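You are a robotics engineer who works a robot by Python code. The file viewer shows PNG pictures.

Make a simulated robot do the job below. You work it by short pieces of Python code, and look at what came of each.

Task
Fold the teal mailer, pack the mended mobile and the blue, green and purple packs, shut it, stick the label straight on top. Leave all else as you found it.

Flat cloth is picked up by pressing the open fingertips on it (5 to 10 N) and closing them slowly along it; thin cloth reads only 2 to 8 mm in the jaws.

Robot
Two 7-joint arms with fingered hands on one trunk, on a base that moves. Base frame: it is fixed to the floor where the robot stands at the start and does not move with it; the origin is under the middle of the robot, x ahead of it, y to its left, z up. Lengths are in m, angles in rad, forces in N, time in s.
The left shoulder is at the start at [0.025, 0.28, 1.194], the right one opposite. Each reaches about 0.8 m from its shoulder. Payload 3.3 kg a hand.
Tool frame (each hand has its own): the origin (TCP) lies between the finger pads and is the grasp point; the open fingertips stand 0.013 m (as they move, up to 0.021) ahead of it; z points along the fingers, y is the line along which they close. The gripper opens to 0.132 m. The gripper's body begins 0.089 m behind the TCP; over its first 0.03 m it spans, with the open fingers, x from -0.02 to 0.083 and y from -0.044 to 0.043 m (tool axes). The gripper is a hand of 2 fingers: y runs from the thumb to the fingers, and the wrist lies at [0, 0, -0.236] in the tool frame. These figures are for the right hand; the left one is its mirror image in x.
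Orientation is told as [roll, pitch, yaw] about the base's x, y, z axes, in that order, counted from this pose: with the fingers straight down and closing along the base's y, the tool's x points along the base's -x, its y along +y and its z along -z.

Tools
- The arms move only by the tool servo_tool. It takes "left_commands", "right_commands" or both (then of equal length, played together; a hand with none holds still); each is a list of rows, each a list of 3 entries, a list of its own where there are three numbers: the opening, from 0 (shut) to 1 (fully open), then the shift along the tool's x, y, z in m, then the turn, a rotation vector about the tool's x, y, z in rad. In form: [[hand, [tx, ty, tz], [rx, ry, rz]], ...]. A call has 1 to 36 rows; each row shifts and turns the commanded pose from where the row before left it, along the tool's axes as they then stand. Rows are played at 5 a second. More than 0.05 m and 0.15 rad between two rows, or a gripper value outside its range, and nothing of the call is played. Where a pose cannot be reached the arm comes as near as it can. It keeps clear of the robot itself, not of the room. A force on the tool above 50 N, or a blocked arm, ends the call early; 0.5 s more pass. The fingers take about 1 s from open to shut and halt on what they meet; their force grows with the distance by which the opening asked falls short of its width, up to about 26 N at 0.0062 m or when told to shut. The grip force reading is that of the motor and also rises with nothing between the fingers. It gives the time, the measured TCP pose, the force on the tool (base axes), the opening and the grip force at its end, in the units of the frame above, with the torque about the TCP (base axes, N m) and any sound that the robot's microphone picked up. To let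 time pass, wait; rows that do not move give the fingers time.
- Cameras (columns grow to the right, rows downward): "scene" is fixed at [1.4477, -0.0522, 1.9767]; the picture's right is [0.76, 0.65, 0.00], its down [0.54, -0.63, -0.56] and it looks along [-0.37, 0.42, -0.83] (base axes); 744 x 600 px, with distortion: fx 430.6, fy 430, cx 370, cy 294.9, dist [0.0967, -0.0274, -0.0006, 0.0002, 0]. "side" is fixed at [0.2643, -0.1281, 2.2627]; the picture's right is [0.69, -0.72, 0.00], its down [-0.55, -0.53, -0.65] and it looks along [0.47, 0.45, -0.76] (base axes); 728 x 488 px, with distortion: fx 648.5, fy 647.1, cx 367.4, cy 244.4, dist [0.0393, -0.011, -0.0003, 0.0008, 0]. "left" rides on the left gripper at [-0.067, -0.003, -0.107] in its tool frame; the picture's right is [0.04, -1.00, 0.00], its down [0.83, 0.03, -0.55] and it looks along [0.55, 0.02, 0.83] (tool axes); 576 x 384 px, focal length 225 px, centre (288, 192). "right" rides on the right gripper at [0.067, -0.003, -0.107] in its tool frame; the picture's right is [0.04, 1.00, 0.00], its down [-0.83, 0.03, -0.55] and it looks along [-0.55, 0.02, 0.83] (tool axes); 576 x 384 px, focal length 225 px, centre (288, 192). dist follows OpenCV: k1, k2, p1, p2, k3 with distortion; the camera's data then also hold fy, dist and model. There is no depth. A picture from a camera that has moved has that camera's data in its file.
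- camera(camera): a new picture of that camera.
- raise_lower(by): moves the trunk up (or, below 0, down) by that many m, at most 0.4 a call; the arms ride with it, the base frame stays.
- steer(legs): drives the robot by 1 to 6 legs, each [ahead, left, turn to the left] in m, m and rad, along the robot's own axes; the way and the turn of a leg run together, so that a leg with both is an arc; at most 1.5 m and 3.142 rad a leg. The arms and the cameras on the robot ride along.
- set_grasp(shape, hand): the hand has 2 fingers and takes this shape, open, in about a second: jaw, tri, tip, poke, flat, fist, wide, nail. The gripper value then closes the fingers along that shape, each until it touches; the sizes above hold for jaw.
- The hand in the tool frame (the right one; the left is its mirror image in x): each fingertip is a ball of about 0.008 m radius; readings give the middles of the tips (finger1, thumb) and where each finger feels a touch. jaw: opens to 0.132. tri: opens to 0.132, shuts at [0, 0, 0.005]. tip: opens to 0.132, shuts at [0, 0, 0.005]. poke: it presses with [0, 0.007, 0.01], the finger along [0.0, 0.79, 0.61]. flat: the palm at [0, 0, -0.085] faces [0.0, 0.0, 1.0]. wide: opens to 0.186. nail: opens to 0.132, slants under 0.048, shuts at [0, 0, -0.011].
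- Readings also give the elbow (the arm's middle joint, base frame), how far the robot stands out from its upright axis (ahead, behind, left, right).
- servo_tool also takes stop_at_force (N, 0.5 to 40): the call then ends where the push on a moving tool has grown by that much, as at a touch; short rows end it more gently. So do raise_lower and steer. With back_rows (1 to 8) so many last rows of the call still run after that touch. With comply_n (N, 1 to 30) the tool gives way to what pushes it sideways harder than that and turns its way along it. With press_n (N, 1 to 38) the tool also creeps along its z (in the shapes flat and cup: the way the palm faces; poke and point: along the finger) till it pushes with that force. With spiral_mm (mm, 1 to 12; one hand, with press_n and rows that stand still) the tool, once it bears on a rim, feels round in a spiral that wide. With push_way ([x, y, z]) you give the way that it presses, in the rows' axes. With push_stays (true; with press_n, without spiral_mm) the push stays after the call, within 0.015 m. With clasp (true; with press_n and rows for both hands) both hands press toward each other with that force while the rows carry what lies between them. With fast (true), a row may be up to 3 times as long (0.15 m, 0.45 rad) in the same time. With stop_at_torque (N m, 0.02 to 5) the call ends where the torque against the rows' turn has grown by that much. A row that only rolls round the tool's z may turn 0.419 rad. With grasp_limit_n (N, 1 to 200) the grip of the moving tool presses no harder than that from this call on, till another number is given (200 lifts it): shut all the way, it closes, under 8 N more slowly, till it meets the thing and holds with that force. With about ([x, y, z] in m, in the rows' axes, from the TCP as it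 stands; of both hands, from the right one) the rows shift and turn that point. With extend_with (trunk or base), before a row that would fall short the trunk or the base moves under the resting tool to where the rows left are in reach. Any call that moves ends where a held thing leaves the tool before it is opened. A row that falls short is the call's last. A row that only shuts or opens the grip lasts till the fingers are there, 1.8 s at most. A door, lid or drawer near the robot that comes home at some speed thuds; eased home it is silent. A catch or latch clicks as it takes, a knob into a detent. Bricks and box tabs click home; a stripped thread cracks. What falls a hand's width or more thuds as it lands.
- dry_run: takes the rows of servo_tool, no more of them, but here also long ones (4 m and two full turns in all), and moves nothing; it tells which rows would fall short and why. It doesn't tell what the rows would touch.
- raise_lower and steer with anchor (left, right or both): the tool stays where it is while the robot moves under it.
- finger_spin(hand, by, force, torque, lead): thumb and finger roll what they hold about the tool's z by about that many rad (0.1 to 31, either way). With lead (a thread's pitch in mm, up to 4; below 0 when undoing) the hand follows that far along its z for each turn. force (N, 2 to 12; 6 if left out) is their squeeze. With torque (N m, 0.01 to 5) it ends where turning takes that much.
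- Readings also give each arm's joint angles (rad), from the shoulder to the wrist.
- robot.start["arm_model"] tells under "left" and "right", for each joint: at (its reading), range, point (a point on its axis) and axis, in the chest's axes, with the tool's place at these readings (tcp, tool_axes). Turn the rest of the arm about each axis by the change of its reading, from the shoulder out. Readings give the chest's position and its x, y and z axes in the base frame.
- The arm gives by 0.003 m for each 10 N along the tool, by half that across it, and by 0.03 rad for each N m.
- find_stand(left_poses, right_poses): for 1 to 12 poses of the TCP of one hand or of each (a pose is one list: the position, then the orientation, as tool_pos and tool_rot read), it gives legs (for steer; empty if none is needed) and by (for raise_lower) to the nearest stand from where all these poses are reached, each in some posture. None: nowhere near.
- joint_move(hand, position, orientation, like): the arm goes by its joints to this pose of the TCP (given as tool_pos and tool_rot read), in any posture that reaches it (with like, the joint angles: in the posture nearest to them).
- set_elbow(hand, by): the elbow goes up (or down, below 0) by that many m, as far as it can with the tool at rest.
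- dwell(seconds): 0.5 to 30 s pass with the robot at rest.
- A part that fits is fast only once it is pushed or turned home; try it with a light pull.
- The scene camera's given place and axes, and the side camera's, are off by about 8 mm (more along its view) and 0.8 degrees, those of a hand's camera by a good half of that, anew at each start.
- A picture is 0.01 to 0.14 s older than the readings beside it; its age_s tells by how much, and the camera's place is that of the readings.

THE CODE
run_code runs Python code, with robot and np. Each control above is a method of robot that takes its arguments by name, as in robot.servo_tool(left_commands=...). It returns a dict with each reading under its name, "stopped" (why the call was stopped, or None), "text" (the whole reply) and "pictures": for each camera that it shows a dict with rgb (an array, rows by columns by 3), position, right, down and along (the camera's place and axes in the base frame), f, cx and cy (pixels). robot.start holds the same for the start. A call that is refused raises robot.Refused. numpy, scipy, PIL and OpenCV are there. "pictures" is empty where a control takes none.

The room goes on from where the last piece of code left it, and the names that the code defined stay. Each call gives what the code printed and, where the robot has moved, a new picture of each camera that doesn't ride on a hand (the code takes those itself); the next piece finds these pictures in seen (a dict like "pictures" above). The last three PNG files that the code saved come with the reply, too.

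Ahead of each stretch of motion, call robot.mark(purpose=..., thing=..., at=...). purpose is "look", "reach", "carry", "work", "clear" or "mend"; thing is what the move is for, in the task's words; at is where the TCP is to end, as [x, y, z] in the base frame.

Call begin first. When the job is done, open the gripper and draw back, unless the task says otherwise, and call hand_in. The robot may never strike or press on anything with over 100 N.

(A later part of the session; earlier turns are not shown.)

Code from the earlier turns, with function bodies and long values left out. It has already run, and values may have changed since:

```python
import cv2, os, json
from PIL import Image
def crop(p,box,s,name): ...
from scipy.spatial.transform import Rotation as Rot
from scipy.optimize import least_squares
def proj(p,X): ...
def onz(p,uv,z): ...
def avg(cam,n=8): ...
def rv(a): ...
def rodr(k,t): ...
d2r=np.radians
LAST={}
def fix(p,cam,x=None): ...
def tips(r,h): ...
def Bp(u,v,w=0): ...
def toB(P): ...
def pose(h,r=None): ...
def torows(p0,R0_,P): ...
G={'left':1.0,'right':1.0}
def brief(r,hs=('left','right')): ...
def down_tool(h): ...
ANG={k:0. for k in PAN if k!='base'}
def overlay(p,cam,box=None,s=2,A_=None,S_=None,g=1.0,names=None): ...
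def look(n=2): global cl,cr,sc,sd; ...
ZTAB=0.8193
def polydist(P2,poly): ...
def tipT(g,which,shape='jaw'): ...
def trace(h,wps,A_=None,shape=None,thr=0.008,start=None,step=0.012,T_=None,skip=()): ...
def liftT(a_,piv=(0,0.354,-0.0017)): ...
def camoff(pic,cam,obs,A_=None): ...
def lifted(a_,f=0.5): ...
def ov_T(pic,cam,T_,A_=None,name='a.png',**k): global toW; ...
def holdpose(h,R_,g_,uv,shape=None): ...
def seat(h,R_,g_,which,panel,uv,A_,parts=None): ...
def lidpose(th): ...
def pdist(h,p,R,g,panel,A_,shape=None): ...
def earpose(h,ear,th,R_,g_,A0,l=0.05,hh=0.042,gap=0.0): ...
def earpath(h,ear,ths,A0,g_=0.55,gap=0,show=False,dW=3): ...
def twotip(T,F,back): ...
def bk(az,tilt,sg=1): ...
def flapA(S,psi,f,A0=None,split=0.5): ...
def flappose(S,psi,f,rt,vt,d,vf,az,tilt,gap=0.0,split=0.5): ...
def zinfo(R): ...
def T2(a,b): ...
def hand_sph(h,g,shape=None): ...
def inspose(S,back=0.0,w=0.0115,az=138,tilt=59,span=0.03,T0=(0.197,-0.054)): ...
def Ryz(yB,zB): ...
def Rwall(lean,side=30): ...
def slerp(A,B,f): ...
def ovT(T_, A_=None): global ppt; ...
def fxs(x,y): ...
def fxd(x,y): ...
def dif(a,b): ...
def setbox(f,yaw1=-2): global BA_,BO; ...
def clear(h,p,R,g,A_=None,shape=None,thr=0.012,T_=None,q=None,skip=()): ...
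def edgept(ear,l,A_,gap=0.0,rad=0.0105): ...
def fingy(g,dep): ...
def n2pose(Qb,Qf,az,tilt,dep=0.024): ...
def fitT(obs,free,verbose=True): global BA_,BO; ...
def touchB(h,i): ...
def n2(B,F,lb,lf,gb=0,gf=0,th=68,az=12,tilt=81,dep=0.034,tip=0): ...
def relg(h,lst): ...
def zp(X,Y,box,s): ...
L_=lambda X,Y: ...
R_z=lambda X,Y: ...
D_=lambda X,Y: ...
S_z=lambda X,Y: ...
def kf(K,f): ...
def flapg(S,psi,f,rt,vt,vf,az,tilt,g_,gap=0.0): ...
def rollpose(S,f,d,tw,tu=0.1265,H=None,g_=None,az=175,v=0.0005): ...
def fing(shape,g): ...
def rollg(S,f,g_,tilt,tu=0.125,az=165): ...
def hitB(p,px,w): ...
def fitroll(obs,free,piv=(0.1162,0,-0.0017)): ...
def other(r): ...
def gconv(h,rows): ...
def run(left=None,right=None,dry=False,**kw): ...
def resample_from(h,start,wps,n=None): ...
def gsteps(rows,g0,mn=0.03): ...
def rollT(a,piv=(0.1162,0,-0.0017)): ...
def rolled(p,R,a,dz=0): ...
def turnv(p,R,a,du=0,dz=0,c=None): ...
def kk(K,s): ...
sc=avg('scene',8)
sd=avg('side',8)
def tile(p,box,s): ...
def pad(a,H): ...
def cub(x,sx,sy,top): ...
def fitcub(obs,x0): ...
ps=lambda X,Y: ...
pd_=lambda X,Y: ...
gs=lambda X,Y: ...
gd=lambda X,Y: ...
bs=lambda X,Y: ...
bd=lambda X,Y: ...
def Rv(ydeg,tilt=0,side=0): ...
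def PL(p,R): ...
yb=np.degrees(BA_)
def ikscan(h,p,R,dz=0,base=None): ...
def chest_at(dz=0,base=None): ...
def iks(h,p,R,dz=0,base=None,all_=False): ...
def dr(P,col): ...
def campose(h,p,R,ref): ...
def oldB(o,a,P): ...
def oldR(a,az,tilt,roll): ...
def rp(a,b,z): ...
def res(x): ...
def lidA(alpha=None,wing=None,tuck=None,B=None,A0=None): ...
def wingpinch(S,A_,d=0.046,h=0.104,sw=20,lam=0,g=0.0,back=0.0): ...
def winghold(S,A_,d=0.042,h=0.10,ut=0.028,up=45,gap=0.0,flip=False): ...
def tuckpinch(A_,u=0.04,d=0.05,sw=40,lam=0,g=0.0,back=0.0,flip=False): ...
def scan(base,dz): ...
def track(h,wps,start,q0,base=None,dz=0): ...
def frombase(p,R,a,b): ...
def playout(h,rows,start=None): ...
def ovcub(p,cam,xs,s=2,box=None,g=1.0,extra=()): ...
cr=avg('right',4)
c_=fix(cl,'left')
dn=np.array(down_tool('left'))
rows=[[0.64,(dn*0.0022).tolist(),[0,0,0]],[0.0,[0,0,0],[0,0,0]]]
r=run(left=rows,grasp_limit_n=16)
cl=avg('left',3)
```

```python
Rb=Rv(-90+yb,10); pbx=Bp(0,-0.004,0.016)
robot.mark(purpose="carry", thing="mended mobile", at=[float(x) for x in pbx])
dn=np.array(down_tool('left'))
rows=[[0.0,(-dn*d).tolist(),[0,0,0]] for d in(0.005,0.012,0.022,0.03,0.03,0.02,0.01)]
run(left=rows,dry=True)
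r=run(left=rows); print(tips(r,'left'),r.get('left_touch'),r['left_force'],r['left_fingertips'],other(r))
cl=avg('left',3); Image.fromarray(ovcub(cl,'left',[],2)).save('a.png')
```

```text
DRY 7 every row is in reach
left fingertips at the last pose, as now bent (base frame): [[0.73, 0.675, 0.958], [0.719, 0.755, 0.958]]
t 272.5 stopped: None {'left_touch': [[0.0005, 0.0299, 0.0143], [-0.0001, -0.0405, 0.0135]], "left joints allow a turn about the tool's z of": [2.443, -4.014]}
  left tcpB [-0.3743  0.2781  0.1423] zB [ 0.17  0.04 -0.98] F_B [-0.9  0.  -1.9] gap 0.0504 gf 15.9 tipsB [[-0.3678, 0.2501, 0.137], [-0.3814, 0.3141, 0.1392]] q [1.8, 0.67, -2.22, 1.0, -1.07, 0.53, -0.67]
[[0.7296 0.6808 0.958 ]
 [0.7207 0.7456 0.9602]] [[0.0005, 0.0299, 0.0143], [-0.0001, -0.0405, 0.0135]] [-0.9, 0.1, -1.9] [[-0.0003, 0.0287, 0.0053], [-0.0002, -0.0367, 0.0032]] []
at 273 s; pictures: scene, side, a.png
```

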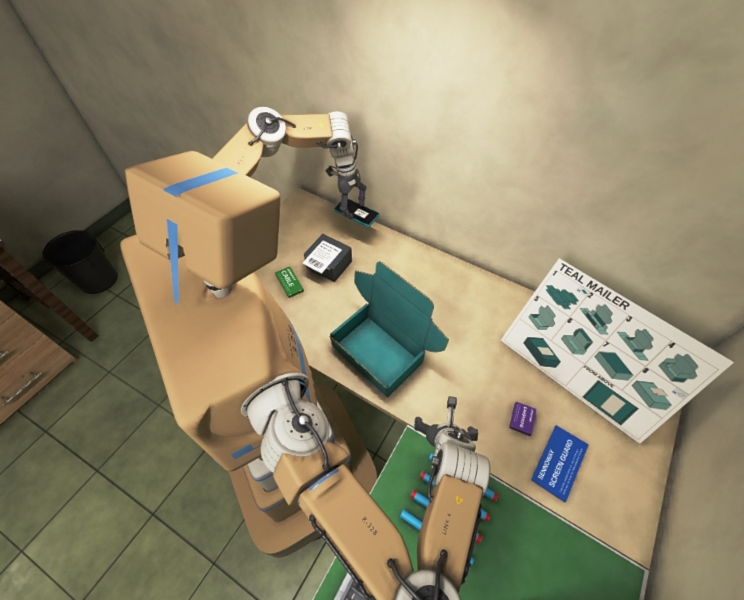

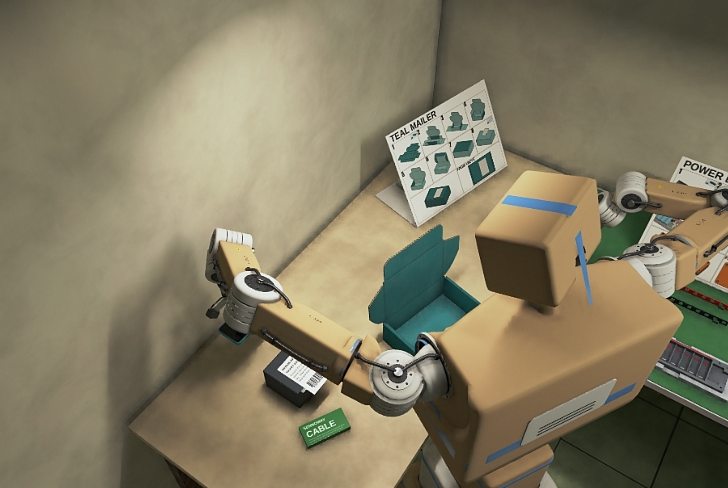

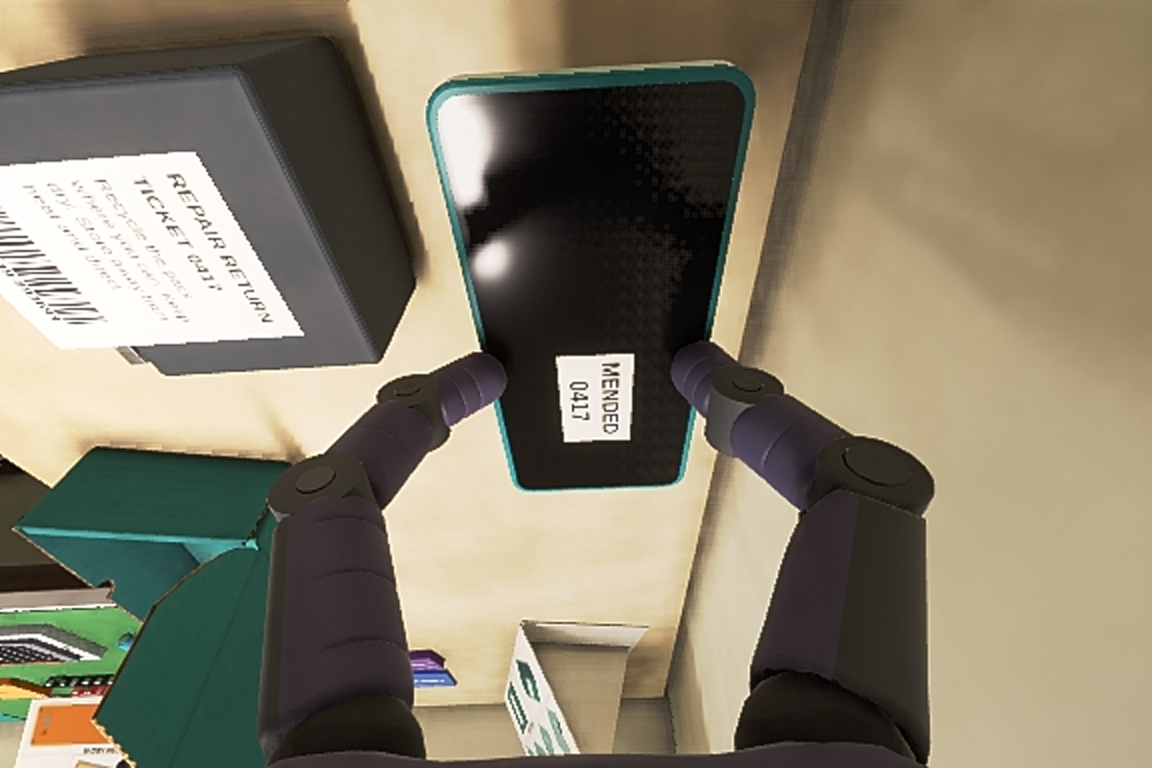

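```python
c0=avg('left',8)
r=robot.dwell(seconds=0.5); brief(r,['left']); print(r['left_fingertips'],r.get('left_touch'),r['left_force'])
c1=avg('left',8)
def aff(a,b,box):
    A=cv2.cvtColor(a['rgb'],cv2.COLOR_RGB2GRAY).astype(np.float32)[box[1]:box[3],box[0]:box[2]]; B=cv2.cvtColor(b['rgb'],cv2.COLOR_RGB2GRAY).astype(np.float32)[box[1]:box[3],box[0]:box[2]]
    W=np.eye(2,3,dtype=np.float32); cc,W=cv2.findTransformECC(A,B,W,cv2.MOTION_TRANSLATION,(3,100,1e-6)); return W[:,2].round(3)
for nm,b in(('tag',(270,170,325,228)),('far end',(250,232,348,255)),('near L',(205,30,250,70)),('near R',(345,22,385,65)),('printer',(60,60,160,180))): print(nm,aff(c0,c1,b))
Image.fromarray(np.hstack([tile(c0,(180,10,420,270),3),tile(c1,(180,10,420,270),3)])).save('a.png')
```

```text
t 273.0 stopped: None {'left_mean force': [0.22, 0.23, -1.44], 'left_touch': [[-0.0001, 0.03, 0.014], [0.0001, -0.0404, 0.0124]], 'right_mean force': [-0.06, -0.02, 0.11]}
  left tcpB [-0.3743  0.2781  0.1423] zB [ 0.17  0.04 -0.98] F_B [-0.6  0.5 -1.5] gap 0.0504 gf 16.3 tipsB [[-0.3678, 0.2501, 0.137], [-0.3814, 0.3141, 0.1392]] q [1.8, 0.67, -2.22, 1.0, -1.07, 0.53, -0.67]
[[-0.0003, 0.0287, 0.0053], [-0.0002, -0.0367, 0.0032]] [[-0.0001, 0.03, 0.014], [0.0001, -0.0404, 0.0124]] [-0.6, 0.5, -1.5]
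tag [-0.001 -0.001]
far end [0.004 0.004]
near L [-0.026  0.009]
near R [0.005 0.004]
printer [0.114 0.017]
at 273 s; pictures: scene, side, a.png
```

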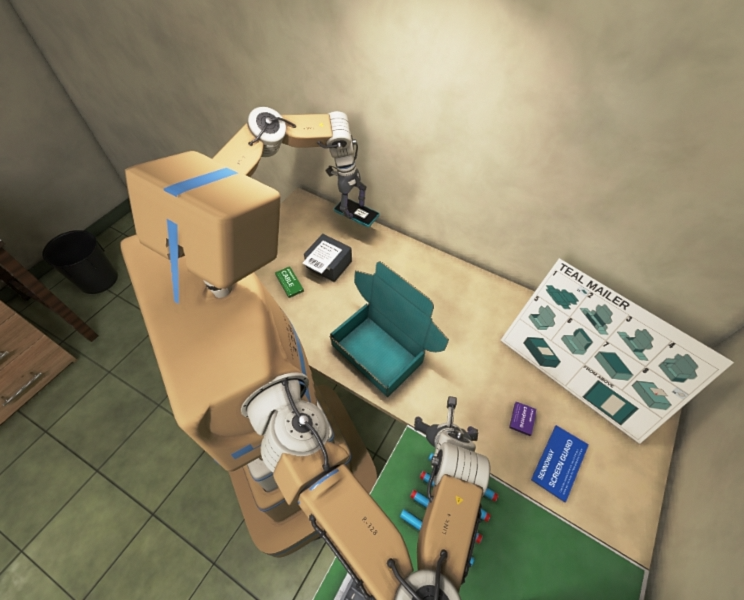

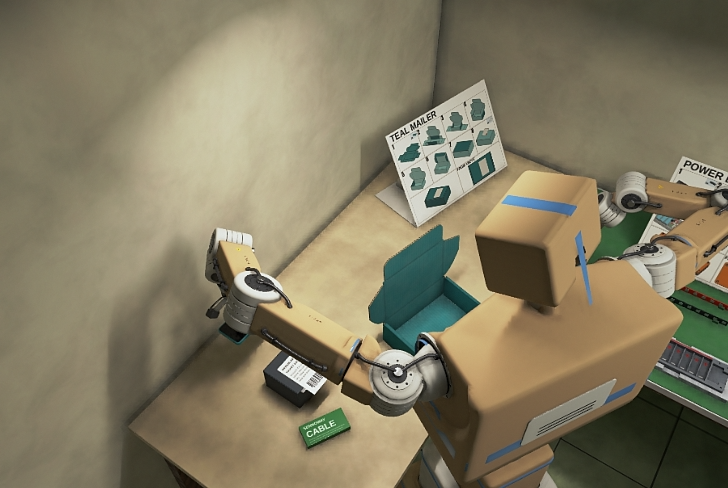

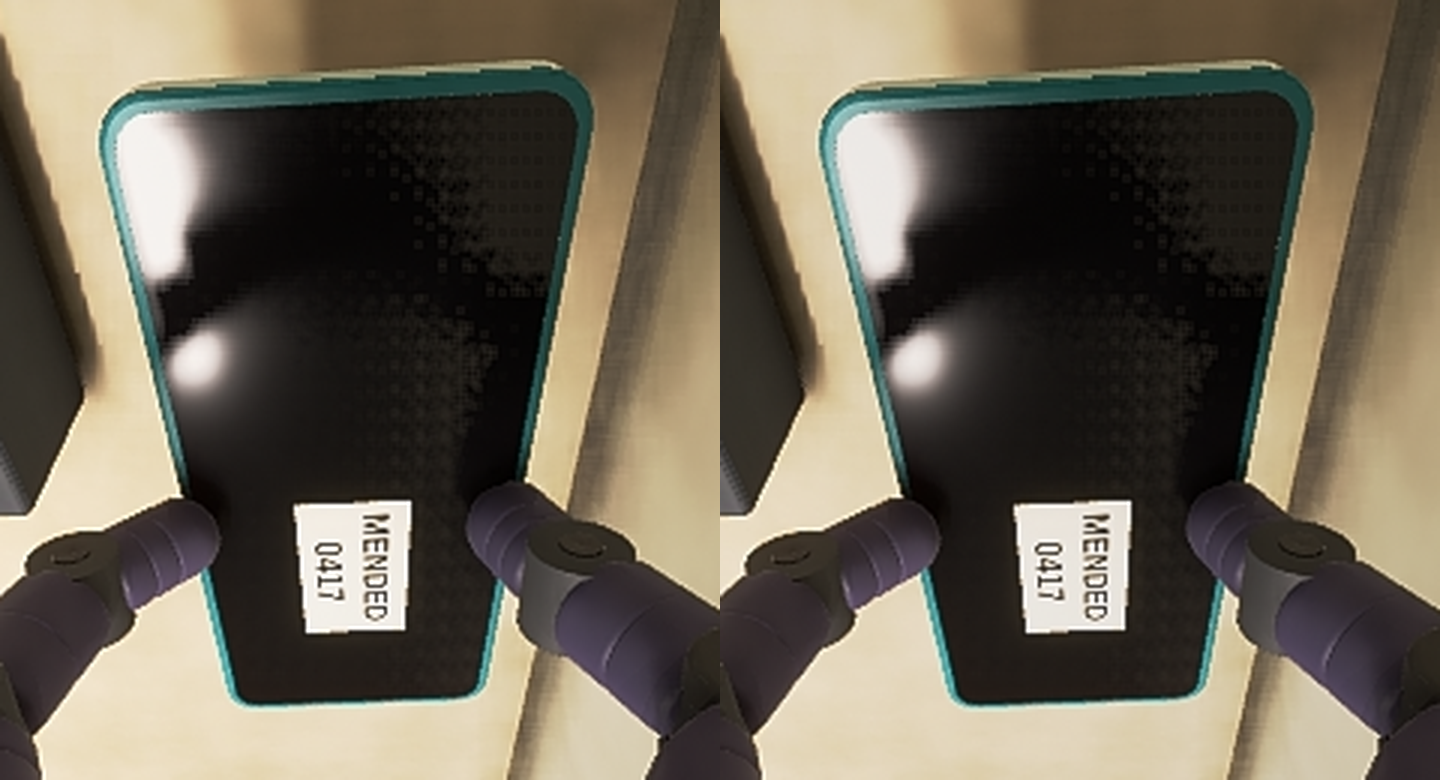

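```python
from scipy.interpolate import CubicSpline, PchipInterpolator
from scipy.spatial.transform import RotationSpline
def spl(start,wps,vs=0.035,ws=0.12,ramp=3,n=None,gs=0.25):
    """smooth path through waypoints (p,R,g); returns list of poses"""
    P=[start]+[w[:3] for w in wps]
    d=np.r_[0,np.cumsum([max(np.linalg.norm(np.array(b[0])-a[0])/vs,Rot.from_matrix(a[1].T@b[1]).magnitude()/ws,abs(a[2]-b[2])/gs,1e-3) for a,b in zip(P[:-1],P[1:])])]
    fp=PchipInterpolator(d,np.array([w[0] for w in P])); fg=PchipInterpolator(d,[w[2] for w in P])
    rel=[Rot.from_matrix(a[1].T@b[1]).as_rotvec() for a,b in zip(P[:-1],P[1:])]
    def fR(x):
        i=min(max(np.searchsorted(d,x)-1,0),len(P)-2); return P[i][1]@rv(rel[i]*(x-d[i])/(d[i+1]-d[i]))
    xs=np.linspace(0,d[-1],400); Q=[(fp(x),fR(x),float(fg(x))) for x in xs]
    s=np.r_[0,np.cumsum([max(np.linalg.norm(b[0]-a[0])/vs,Rot.from_matrix(a[1].T@b[1]).magnitude()/ws,abs(a[2]-b[2])/gs,1e-9) for a,b in zip(Q[:-1],Q[1:])])]
    N=max(int(np.ceil(s[-1]+ramp-1)),n or 1,2)
    i=np.arange(1,N+1); w=np.minimum(1,np.minimum(i,N+1-i)/ramp); t=np.cumsum(w)/w.sum()*s[-1]
    X=np.interp(t,s,xs); return [(fp(x),fR(x),float(fg(x))) for x in X]
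def here(h): return (*pose(h),G[h])
def rowsof(h,P): return torows(*pose(h),P)
def chk(h,P,A_=None,thr=0.015,g=None,**k):
    for i,w in enumerate(P):
        c=clear(h,w[0],w[1],w[2] if g is None else g,A_,thr=thr,**k)
        if c: print(i,toB(w[0]).round(3),c)
R0=pose('left')[1]
wps=[(Bp(-0.335,0.11,0.138),slerp(R0,Rb,0.5),0),(Bp(-0.235,-0.015,0.132),Rb,0),(Bp(-0.10,-0.022,0.128),Rb,0),(Bp(-0.004,-0.008,0.118),Rb,0)]
P=spl(here('left'),wps,vs=0.028,ramp=4); print(len(P)); chk('left',P,g=0.4)
chk('left',[(Bp(0,-0.004,z),Rb,0.55) for z in(0.09,0.06,0.03,0.02)],thr=0.02)
rows=rowsof('left',P); run(left=rows,dry=True); track('left',wps+[(pbx,Rb)],pose('left'),LAST['left_joint angles'],base=(0.9452,0.0981,1.217))
print(ANG)
```

```text
42
2 [ 0.    -0.004  0.03 ] {'ftip-base': 16, 'ttip-base': 16, 'ftip-F': 18, 'f0-F': 18, 'f1-F': 15, 'f2-F': 14, 'ftip-table': 18, 'ttip-table': 18}
3 [ 0.    -0.004  0.02 ] {'ftip-base': 6, 'f0-base': 13, 'ttip-base': 6, 't0-base': 13, 'ftip-F': 17, 'f0-F': 17, 'f1-F': 14, 'f2-F': 12, 'ftip-table': 8, 'f0-table': 15, 'ttip-table': 8, 't0-table': 15}
Traceback (most recent call last):
  File "code200", line 26, in <module>
    rows=rowsof('left',P); run(left=rows,dry=True); track('left',wps+[(pbx,Rb)],pose('left'),LAST['left_joint angles'],base=(0.9452,0.0981,1.217))
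                           ~~~^^^^^^^^^^^^^^^^^^^^
  File "code155", line 11, in run
    r=robot.dry_run(**a_); print('DRY',len(left or right),r['text']); return r
Refused: the rows must be a list of 1 to 36 entries
at 273 s; pictures: none, as the robot has not moved
```

```python
for w in P[::3]: print(toB(w[0]).round(3),np.degrees(Rot.from_matrix(R0.T@w[1]).magnitude()).round(1),w[2])
```

```text
[-0.374  0.278  0.142] 170.8 0.0
[-0.374  0.276  0.142] 155.6 0.0
[-0.372  0.268  0.142] 135.2 0.0
[-0.37   0.254  0.142] 114.9 0.0
[-0.366  0.236  0.141] 94.6 0.0
[-0.361  0.213  0.141] 74.3 0.0
[-0.355  0.186  0.14 ] 54.0 0.0
[-0.347  0.156  0.139] 33.7 0.0
[-0.339  0.123  0.138] 13.4 0.0
[-0.311  0.063  0.136] 8.0 0.0
[-0.26  -0.001  0.133] 10.6 0.0
[-0.181 -0.022  0.13 ] 11.7 0.0
[-0.099 -0.022  0.128] 11.7 0.0
[-0.024 -0.012  0.121] 11.7 0.0
at 273 s; pictures: none, as the robot has not moved
```

```python
R0=np.diag([-1.,1,-1])
print(pose('left')[1].round(3))
import types,builtins
used=set()
def names_(co):
    s=set(co.co_names)
    for c in co.co_consts:
        if isinstance(c,types.CodeType): s|=names_(c)
    return s
for k,f in list(globals().items()):
    if isinstance(f,types.FunctionType) and f.__globals__ is globals():
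        for n_ in names_(f.__code__):
            if n_ in globals() and not isinstance(globals()[n_],(types.FunctionType,types.ModuleType,type)): used.add(n_)
print(sorted(used))
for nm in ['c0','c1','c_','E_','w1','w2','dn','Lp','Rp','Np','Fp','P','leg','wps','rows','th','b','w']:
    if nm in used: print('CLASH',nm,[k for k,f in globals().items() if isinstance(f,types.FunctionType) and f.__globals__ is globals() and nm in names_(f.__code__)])
```

```text
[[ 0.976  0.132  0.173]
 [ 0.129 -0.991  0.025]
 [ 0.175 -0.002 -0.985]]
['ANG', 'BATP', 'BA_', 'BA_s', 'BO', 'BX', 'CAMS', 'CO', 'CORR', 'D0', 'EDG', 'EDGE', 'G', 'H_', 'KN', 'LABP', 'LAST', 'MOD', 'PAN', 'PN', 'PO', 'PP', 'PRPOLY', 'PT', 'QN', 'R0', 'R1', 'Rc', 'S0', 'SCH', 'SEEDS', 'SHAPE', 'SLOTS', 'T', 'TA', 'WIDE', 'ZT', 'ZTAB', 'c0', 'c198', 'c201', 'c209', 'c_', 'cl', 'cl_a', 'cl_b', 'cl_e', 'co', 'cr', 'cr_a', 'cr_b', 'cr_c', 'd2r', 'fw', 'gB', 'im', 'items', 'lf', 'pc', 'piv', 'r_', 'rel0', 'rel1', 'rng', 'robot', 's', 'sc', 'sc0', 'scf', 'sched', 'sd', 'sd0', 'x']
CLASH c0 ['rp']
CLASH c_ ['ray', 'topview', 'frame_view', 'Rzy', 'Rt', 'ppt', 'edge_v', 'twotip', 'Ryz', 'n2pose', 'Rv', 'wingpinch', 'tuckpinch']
at 273 s; pictures: none, as the robot has not moved
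```

```python
Rcur=pose('left')[1]
wps=[(Bp(-0.335,0.11,0.138),slerp(Rcur,Rb,0.5),0),(Bp(-0.235,-0.015,0.132),Rb,0),(Bp(-0.10,-0.022,0.128),Rb,0),(Bp(-0.004,-0.006,0.118),Rb,0)]
P=spl(here('left'),wps,vs=0.028,ramp=4); print(len(P)); chk('left',P,g=0.4,thr=0.02)
rows=rowsof('left',P); run(left=rows,dry=True); track('left',wps+[(pbx,Rb)],pose('left'),LAST['left_joint angles'],base=(0.9452,0.0981,1.217))
print(ANG); print(np.round([np.linalg.norm(x[1]) for x in rows],3),np.round([np.linalg.norm(x[2]) for x in rows],3))
# clearance of the carried mobile to the panels
def slabpts(L,W,c,R_):
    return np.array([c+R_@np.array([a*L/2,b*W/2,0]) for a in np.linspace(-1,1,7) for b in(-1,0,1)])
```

```text
24
DRY 24 every row is in reach
left fingertips at the last pose, as now bent (base frame): [[1.071, 0.371, 0.934], [1.076, 0.436, 0.934]]
maxerr 0.0 minmargin 0.05 end [1.41, -0.13, -1.96, 1.41, -1.01, -0.15, 0.23] maxstep 0.15
{'F': np.float64(84.91023250443939), 'B': np.float64(83.98187543111099), 'lid': np.float64(2.2925625219664587), 'tuck': np.float64(1.1097612676932058), 'eFR': 90, 'eBR': 90, 'wR': np.float64(-2.5502836929912447), 'oR': 90, 'sR': 90, 'iR': 90, 'eFL': 90, 'eBL': 90, 'wL': np.float64(9.147136690445787), 'oL': 90, 'sL': 90, 'iL': 90}
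[0.007 0.014 0.02  0.027 0.027 0.027 0.027 0.027 0.027 0.027 0.027 0.027 0.027 0.027 0.027 0.027 0.027 0.027 0.027 0.027 0.027 0.02  0.014 0.007] [0.004 0.008 0.012 0.016 0.016 0.016 0.017 0.017 0.017 0.015 0.015 0.016 0.017 0.019 0.    0.    0.    0.    0.    0.    0.    0.    0.    0.   ]
at 273 s; pictures: scene, side
```

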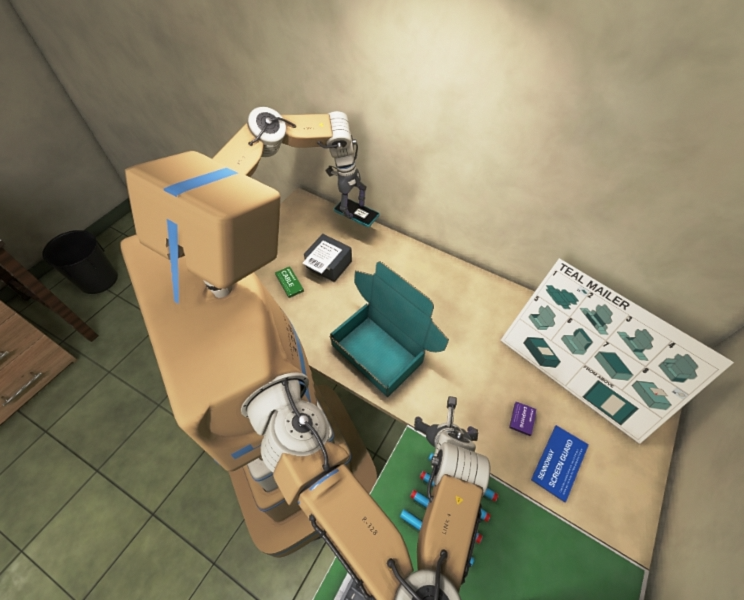

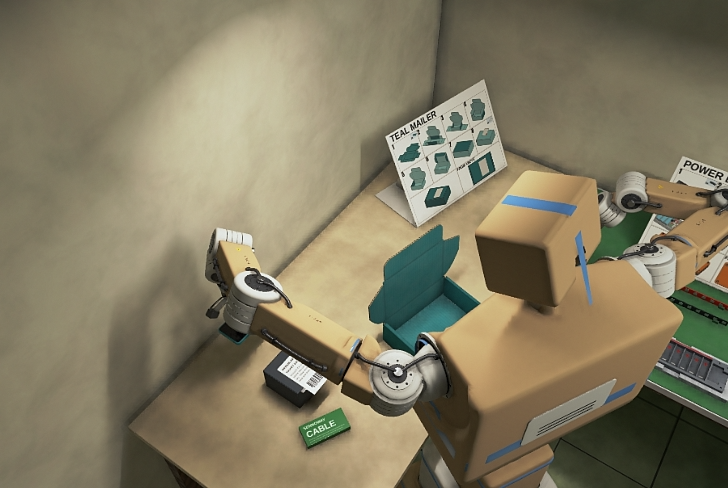

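```python
ext=torows(P[-1][0],P[-1][1],[(Bp(0,-0.004,z),Rb,0) for z in(0.08,0.05,0.02)])
rr=run(left=rows+ext,dry=True)
if 'every row' in rr['text']:
    r=run(left=rows); print(r['left_fingertips'],r['left_force'],other(r))
    cl=avg('left',3); Image.fromarray(overlay(cl,'left')).save('a.png')
```

```text
DRY 27 every row is in reach
left fingertips at the last pose, as now bent (base frame): [[1.075, 0.372, 0.836], [1.08, 0.438, 0.837]]
t 277.5 stopped: stopped in row 21 (left hand): the held thing left the tool; the commanded pose is now the measured one {"left joints allow a turn about the tool's z of": [3.665, -2.443], 'stopped in row 21 (left hand)': 'the held thing left the tool; the commanded pose is now the measured one'}
  left tcpB [-0.1081 -0.0245  0.1272] zB [ 0.17 -0.01 -0.99] F_B [-0.6 -0.7  0.5] gap 0.015 gf 0.0 tipsB [[-0.1075, -0.0379, 0.1221], [-0.1074, -0.0043, 0.1222]] q [1.74, 0.21, -1.89, 2.15, -1.1, -0.11, 0.61]
[[-0.0002, 0.0133, 0.0052], [-0.0001, -0.0203, 0.0049]] [-0.7, -0.7, 0.5] ['stopped in row 21 (left hand): the held thing left the tool; the commanded pose is now the measured one']
at 279 s; pictures: scene, side, a.png
```

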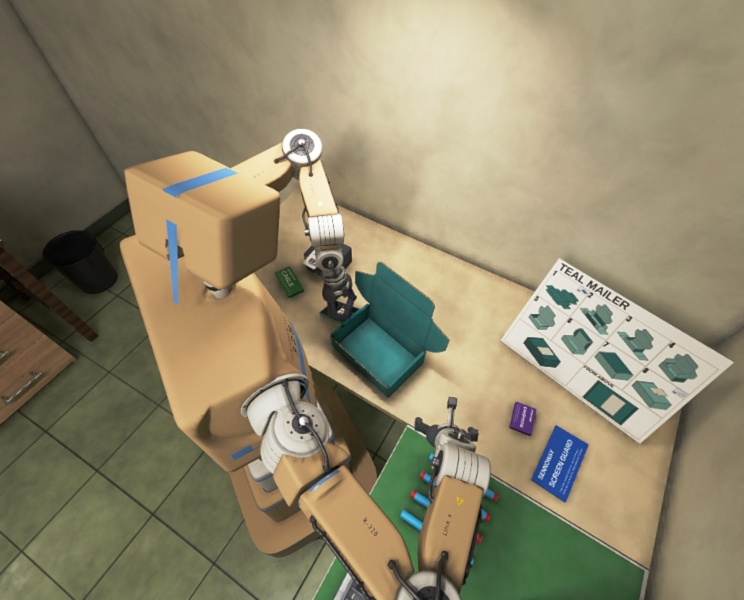

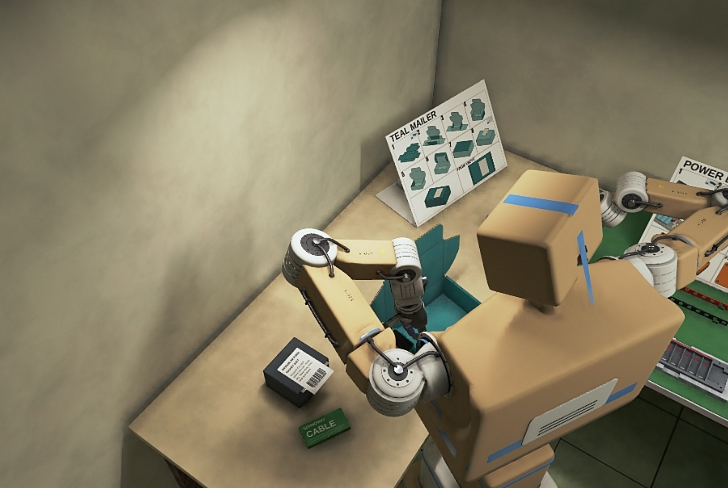

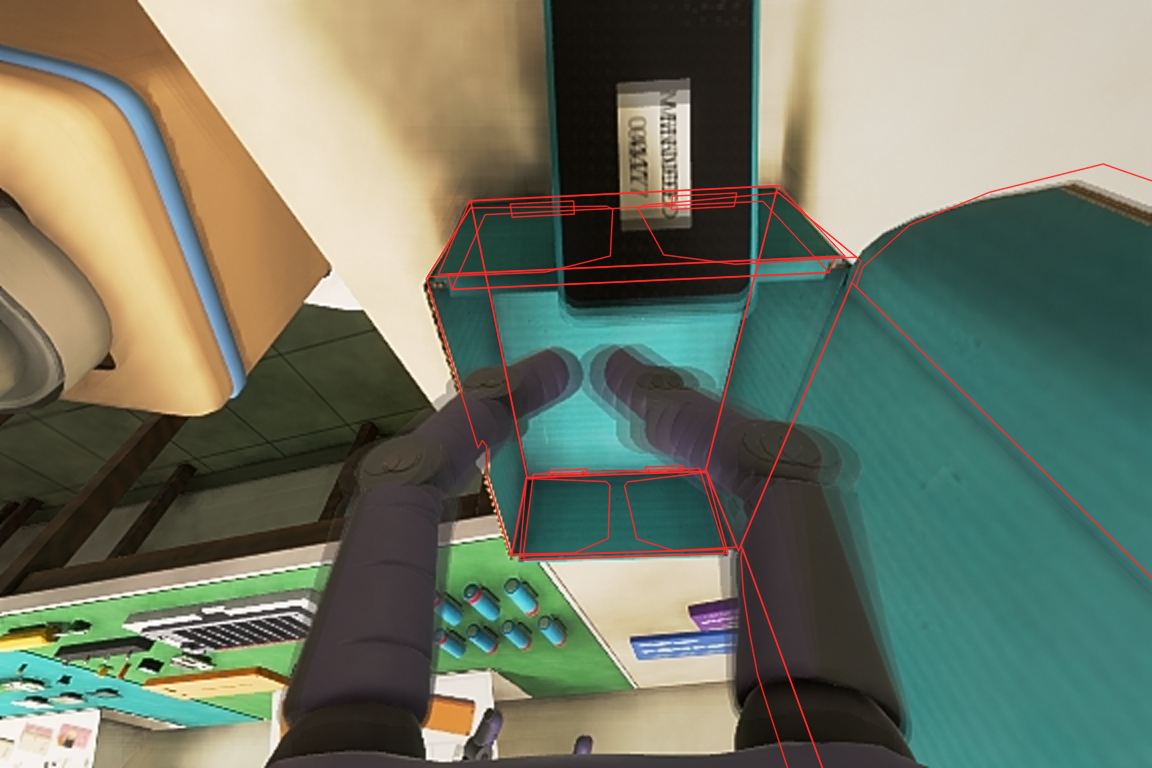

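```python
look(4)
Image.fromarray(overlay(cl,'left',names=[])).save('a.png')
Image.fromarray(np.hstack([tile(sc,(290,250,440,400),6),tile(sd,(330,250,480,400),6)])).save('b.png')
Image.fromarray(overlay(cr,'right',names=[])).save('c.png')
print(r['text'][:600]); print(r.get('heard'))
```

```text
t: 277.5
left_tool_pos: [0.9686, 0.388, 0.9482]
left_tool_rot: [0.006, 0.17, 3.068]
left_force: [-0.7, -0.7, 0.5]
left_torque: [0.03, 0.02, 0.0]
left_finger_gap: 0.015
left_grasp_force: 0.0
left_shape: wide
left_fingertips: [[-0.0002, 0.0133, 0.0052], [-0.0001, -0.0203, 0.0049]]
left_joint angles: [1.744, 0.209, -1.888, 2.15, -1.103, -0.113, 0.606]
left_elbow: [0.76, 0.4942, 1.3183]
right_tool_pos: [1.3666, 0.308, 0.9711]
right_tool_rot: [0.021, 0.536, -1.028]
right_force: [-0.2, -0.6, 0.0]
right_torque: [-0.03, -0.03, -0.03]
right_finger_gap: 0.1055
right_grasp_force: 0.0
right_shape: jaw
rig
None
at 279 s; pictures: a.png, b.png, c.png
```

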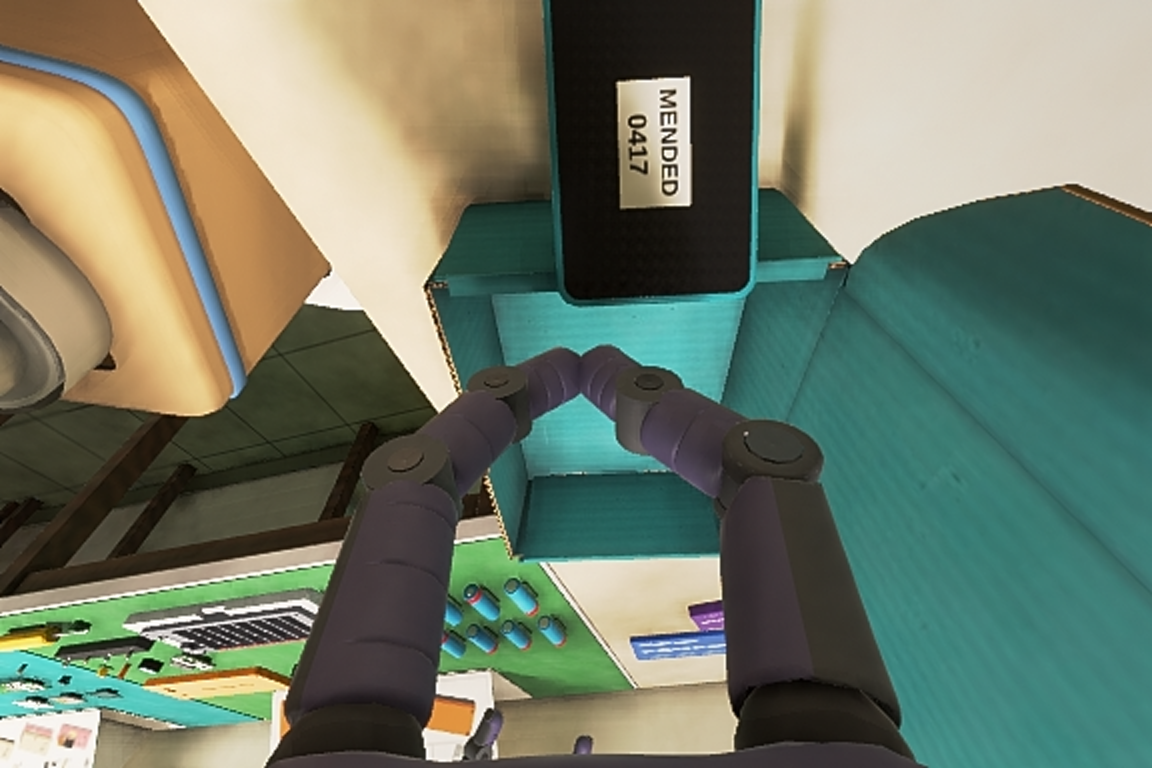

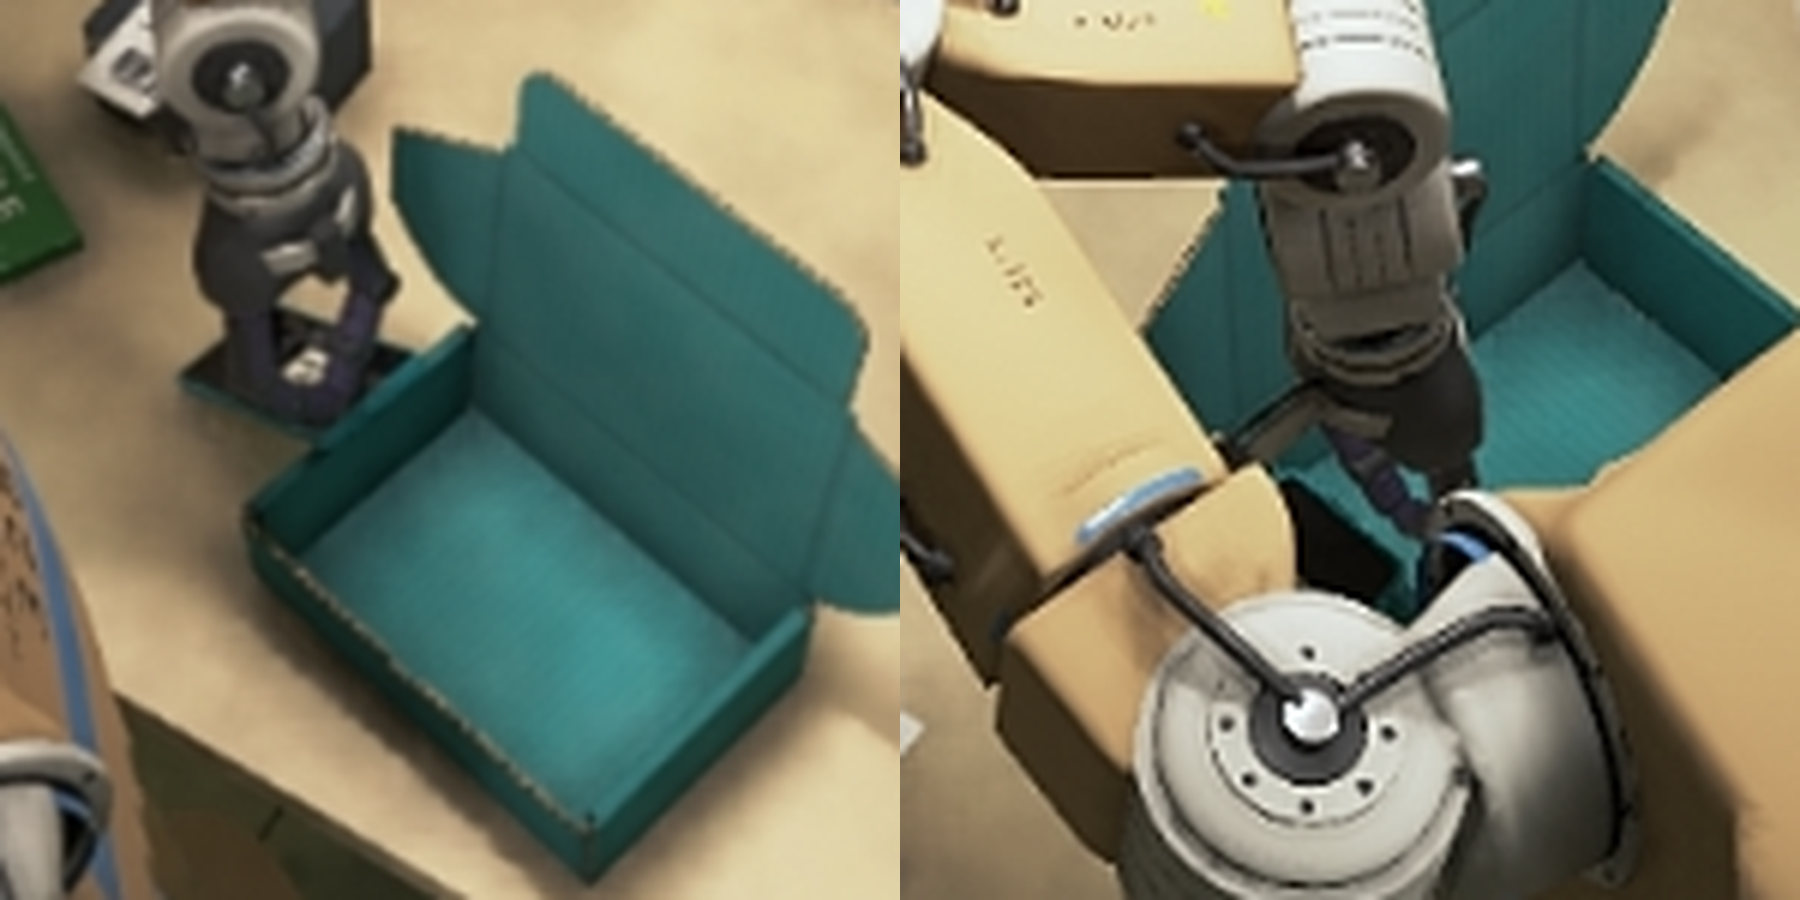

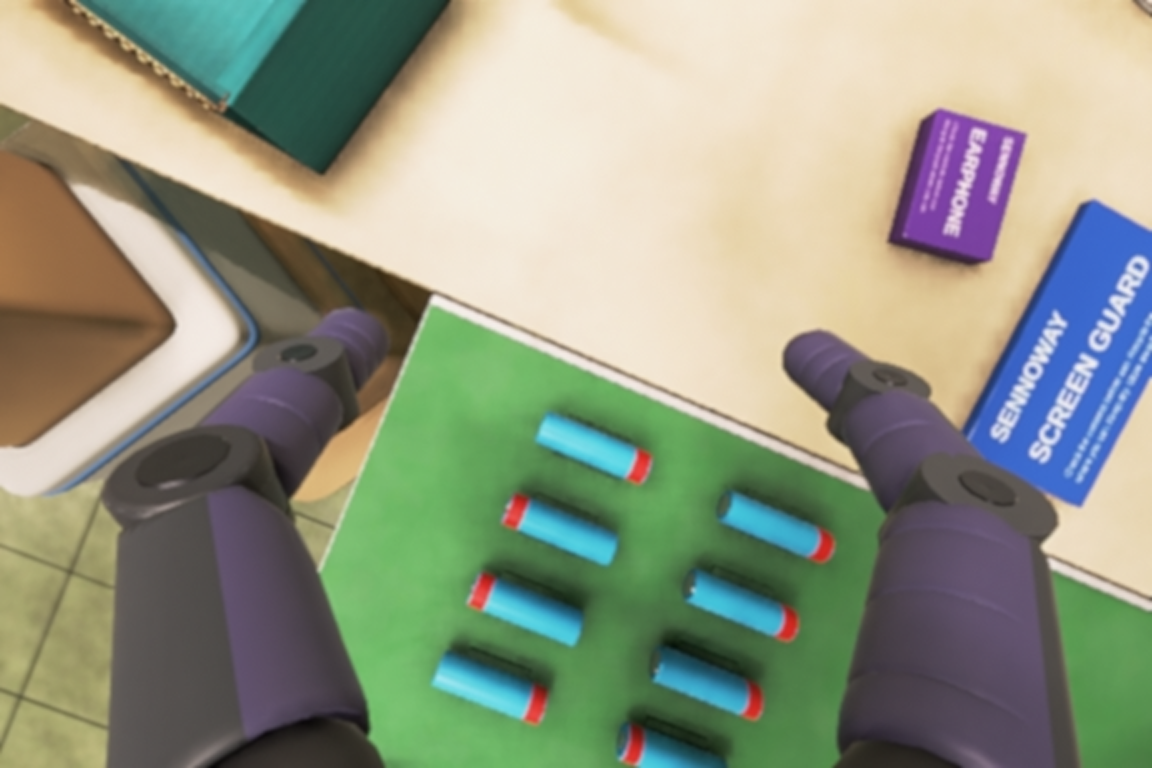

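```python
PL_,PW_,PT_=0.142,0.068,0.009
def phpose(x):
    Rp=rodr(np.array([0,0,1.]),x[3])@rodr(np.array([0,1.,0]),-x[4]); return np.array(x[:3]),Rp
def phpt(x,a,b,c): o,Rp=phpose(x); return Bp(*(o+Rp@np.array([a,b,c])))
clf,scf_=fix(cl,'left'),fix(sc,'scene')
def linedist(cam,A,B,px):
    uv=proj(cam,[A,B]); d=uv[1]-uv[0]; n=np.array([-d[1],d[0]])/np.linalg.norm(d); return (np.array(px)-uv[0])@n
def res_(x):
    o,Rp=phpose(x); out=[]
    for px in((543,2),(550,140),(557,275)): out.append(linedist(clf,phpt(x,-0.03,-PW_/2,0.002),phpt(x,0.07,-PW_/2,0.002),(np.array(px)+.5)/2-.5))
    for px in((762,2),(759,140),(756,275)): out.append(linedist(clf,phpt(x,-0.03,PW_/2,0.002),phpt(x,0.07,PW_/2,0.002),(np.array(px)+.5)/2-.5))
    for px in((590,304),(730,299)): out.append(linedist(clf,phpt(x,PL_/2,-0.03,0.0),phpt(x,PL_/2,0.03,0.0),(np.array(px)+.5)/2-.5))
    out+=list((proj(scf_,[phpt(x,-PL_/2+0.002,-PW_/2+0.002,0.002)])[0]-np.array([319.6,313]))*0.7)
    out.append(((o+Rp@np.array([-PL_/2,0,-PT_/2]))[2]+0.0017)*1000)
    out.append(((np.array([-0.1135,o[1],0.0745])-o)@Rp[:,2]+PT_/2)*500)
    return np.array(out)
s_=least_squares(res_,[-0.167,0,0.04,0,0.56],x_scale=[.01,.01,.01,.1,.1]); XP=s_.x; print(XP[:3].round(4),np.degrees(XP[3:]).round(1),s_.fun.round(1))
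ex=[(np.array([phpt(XP,a*PL_/2,b*PW_/2,PT_/2) for a,b in((-1,-1),(1,-1),(1,1),(-1,1))]),(255,40,40))]
Image.fromarray(ovcub(cl,'left',[],2,extra=ex)).save('a.png'); Image.fromarray(ovcub(sc,'scene',[],8,(300,280,380,350),extra=ex)).save('b.png')
```

```text
[-0.1662  0.0046  0.0449] [-0.3 36.2] [ 1.4  0.8  0.2 -1.6 -0.8  0.   0.1  0.4  0.3 -0.1  1.1 -1.4]
at 279 s; pictures: a.png, b.png
```

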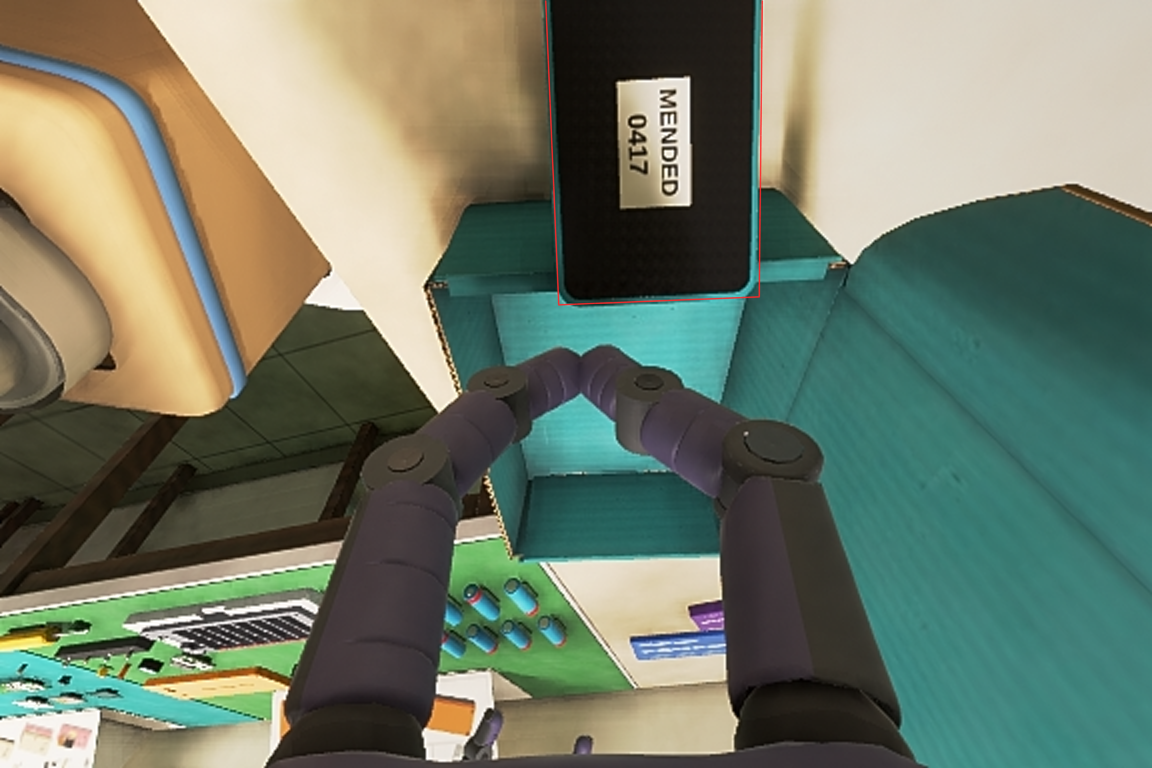

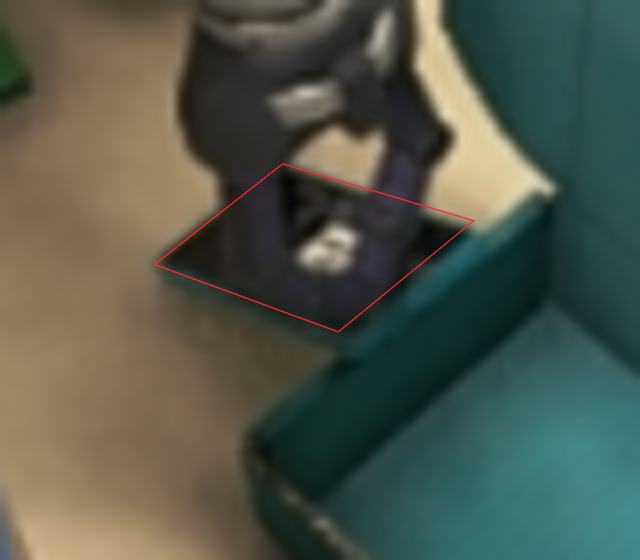

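```python
XP2=np.array([-0.1668,0.0046,0.043,0,d2r(34.5)])
for tl in(38,43):
    Rq=Rv(-90+yb,tl); pq=Bp(*XP2[:3])-Rq[:,2]*0.004
    wps=[(Bp(-0.165,-0.018,0.118),Rv(-90+yb,24),0.3),(pq-Rq[:,2]*0.032,Rq,0.70)]
    P=spl(here('left'),wps,vs=0.03,ramp=2); print(tl,len(P)); chk('left',P+[(pq,Rq,0.7)],thr=0.02)
    run(left=rowsof('left',P+[(pq,Rq,0.7),(Bp(-0.17,-0.01,0.11),Rv(-90+yb,25),0),(Bp(-0.1,-0.01,0.12),Rv(-90+yb,tl-34.5),0),(Bp(0,0,0.11),Rv(-90+yb,tl-34.5),0),(Bp(0,0,0.012),Rv(-90+yb,tl-34.5),0)]),dry=True)
```

```text
38 6
DRY 11 every row is in reach
left fingertips at the last pose, as now bent (base frame): [[1.078, 0.403, 0.829], [1.079, 0.415, 0.83]]
43 6
DRY 11 every row is in reach
left fingertips at the last pose, as now bent (base frame): [[1.079, 0.403, 0.829], [1.079, 0.415, 0.83]]
at 279 s; pictures: scene, side
```

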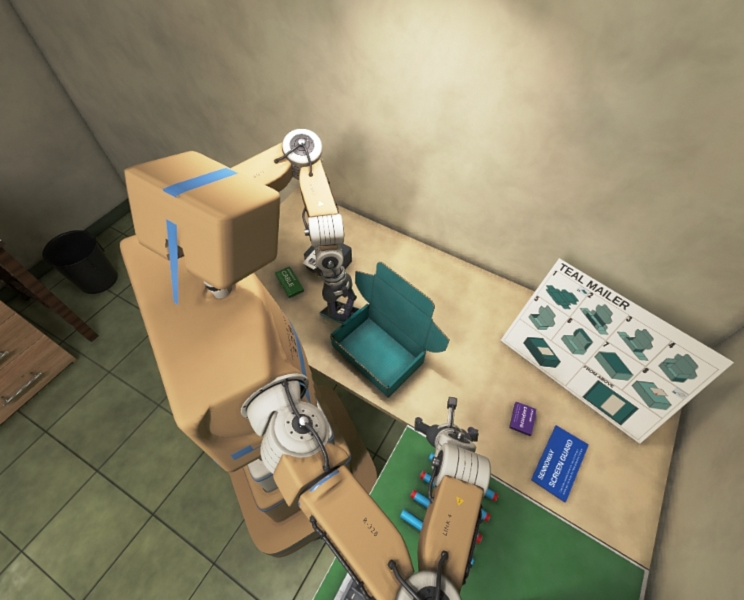

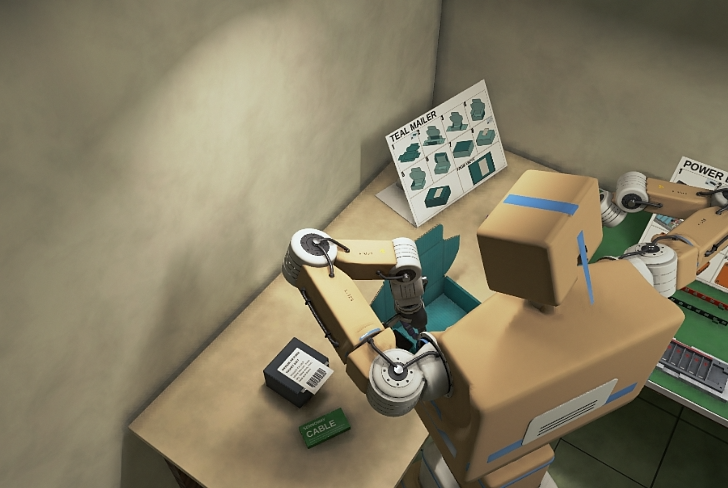

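```python
Rq=Rv(-90+yb,41); pq=Bp(*XP2[:3])-Rq[:,2]*0.004
robot.mark(purpose="mend", thing="mended mobile", at=[float(x) for x in pq])
wps=[(Bp(-0.165,-0.018,0.118),Rv(-90+yb,24),0.3),(pq-Rq[:,2]*0.032,Rq,0.70)]
P=spl(here('left'),wps,vs=0.03,ramp=2,n=7)
r=run(left=rowsof('left',P)); print(r['left_fingertips'])
cl=avg('left',4); sc=avg('scene',3)
ex=[(np.array([phpt(XP2,a*PL_/2,b*PW_/2,PT_/2) for a,b in((-1,-1),(1,-1),(1,1),(-1,1))]),(255,40,40))]
Image.fromarray(ovcub(cl,'left',[],2,extra=ex)).save('a.png'); Image.fromarray(ovcub(sc,'scene',[],8,(290,270,380,350),extra=ex)).save('b.png')
```

```text
t 280.6 stopped: None {"left joints allow a turn about the tool's z of": [2.443, -3.491]}
  left tcpB [-0.1929  0.0064  0.0697] zB [ 0.66  0.   -0.75] F_B [0.6 0.2 0.2] gap 0.0897 gf 0.2 tipsB [[-0.1896, -0.0477, 0.0666], [-0.1896, 0.0605, 0.066]] q [1.23, 1.11, -1.95, 2.2, -0.37, -0.2, -0.57]
[[0.0006, 0.0541, 0.0044], [-0.0001, -0.0541, 0.005]]
at 281 s; pictures: scene, side, a.png, b.png
```

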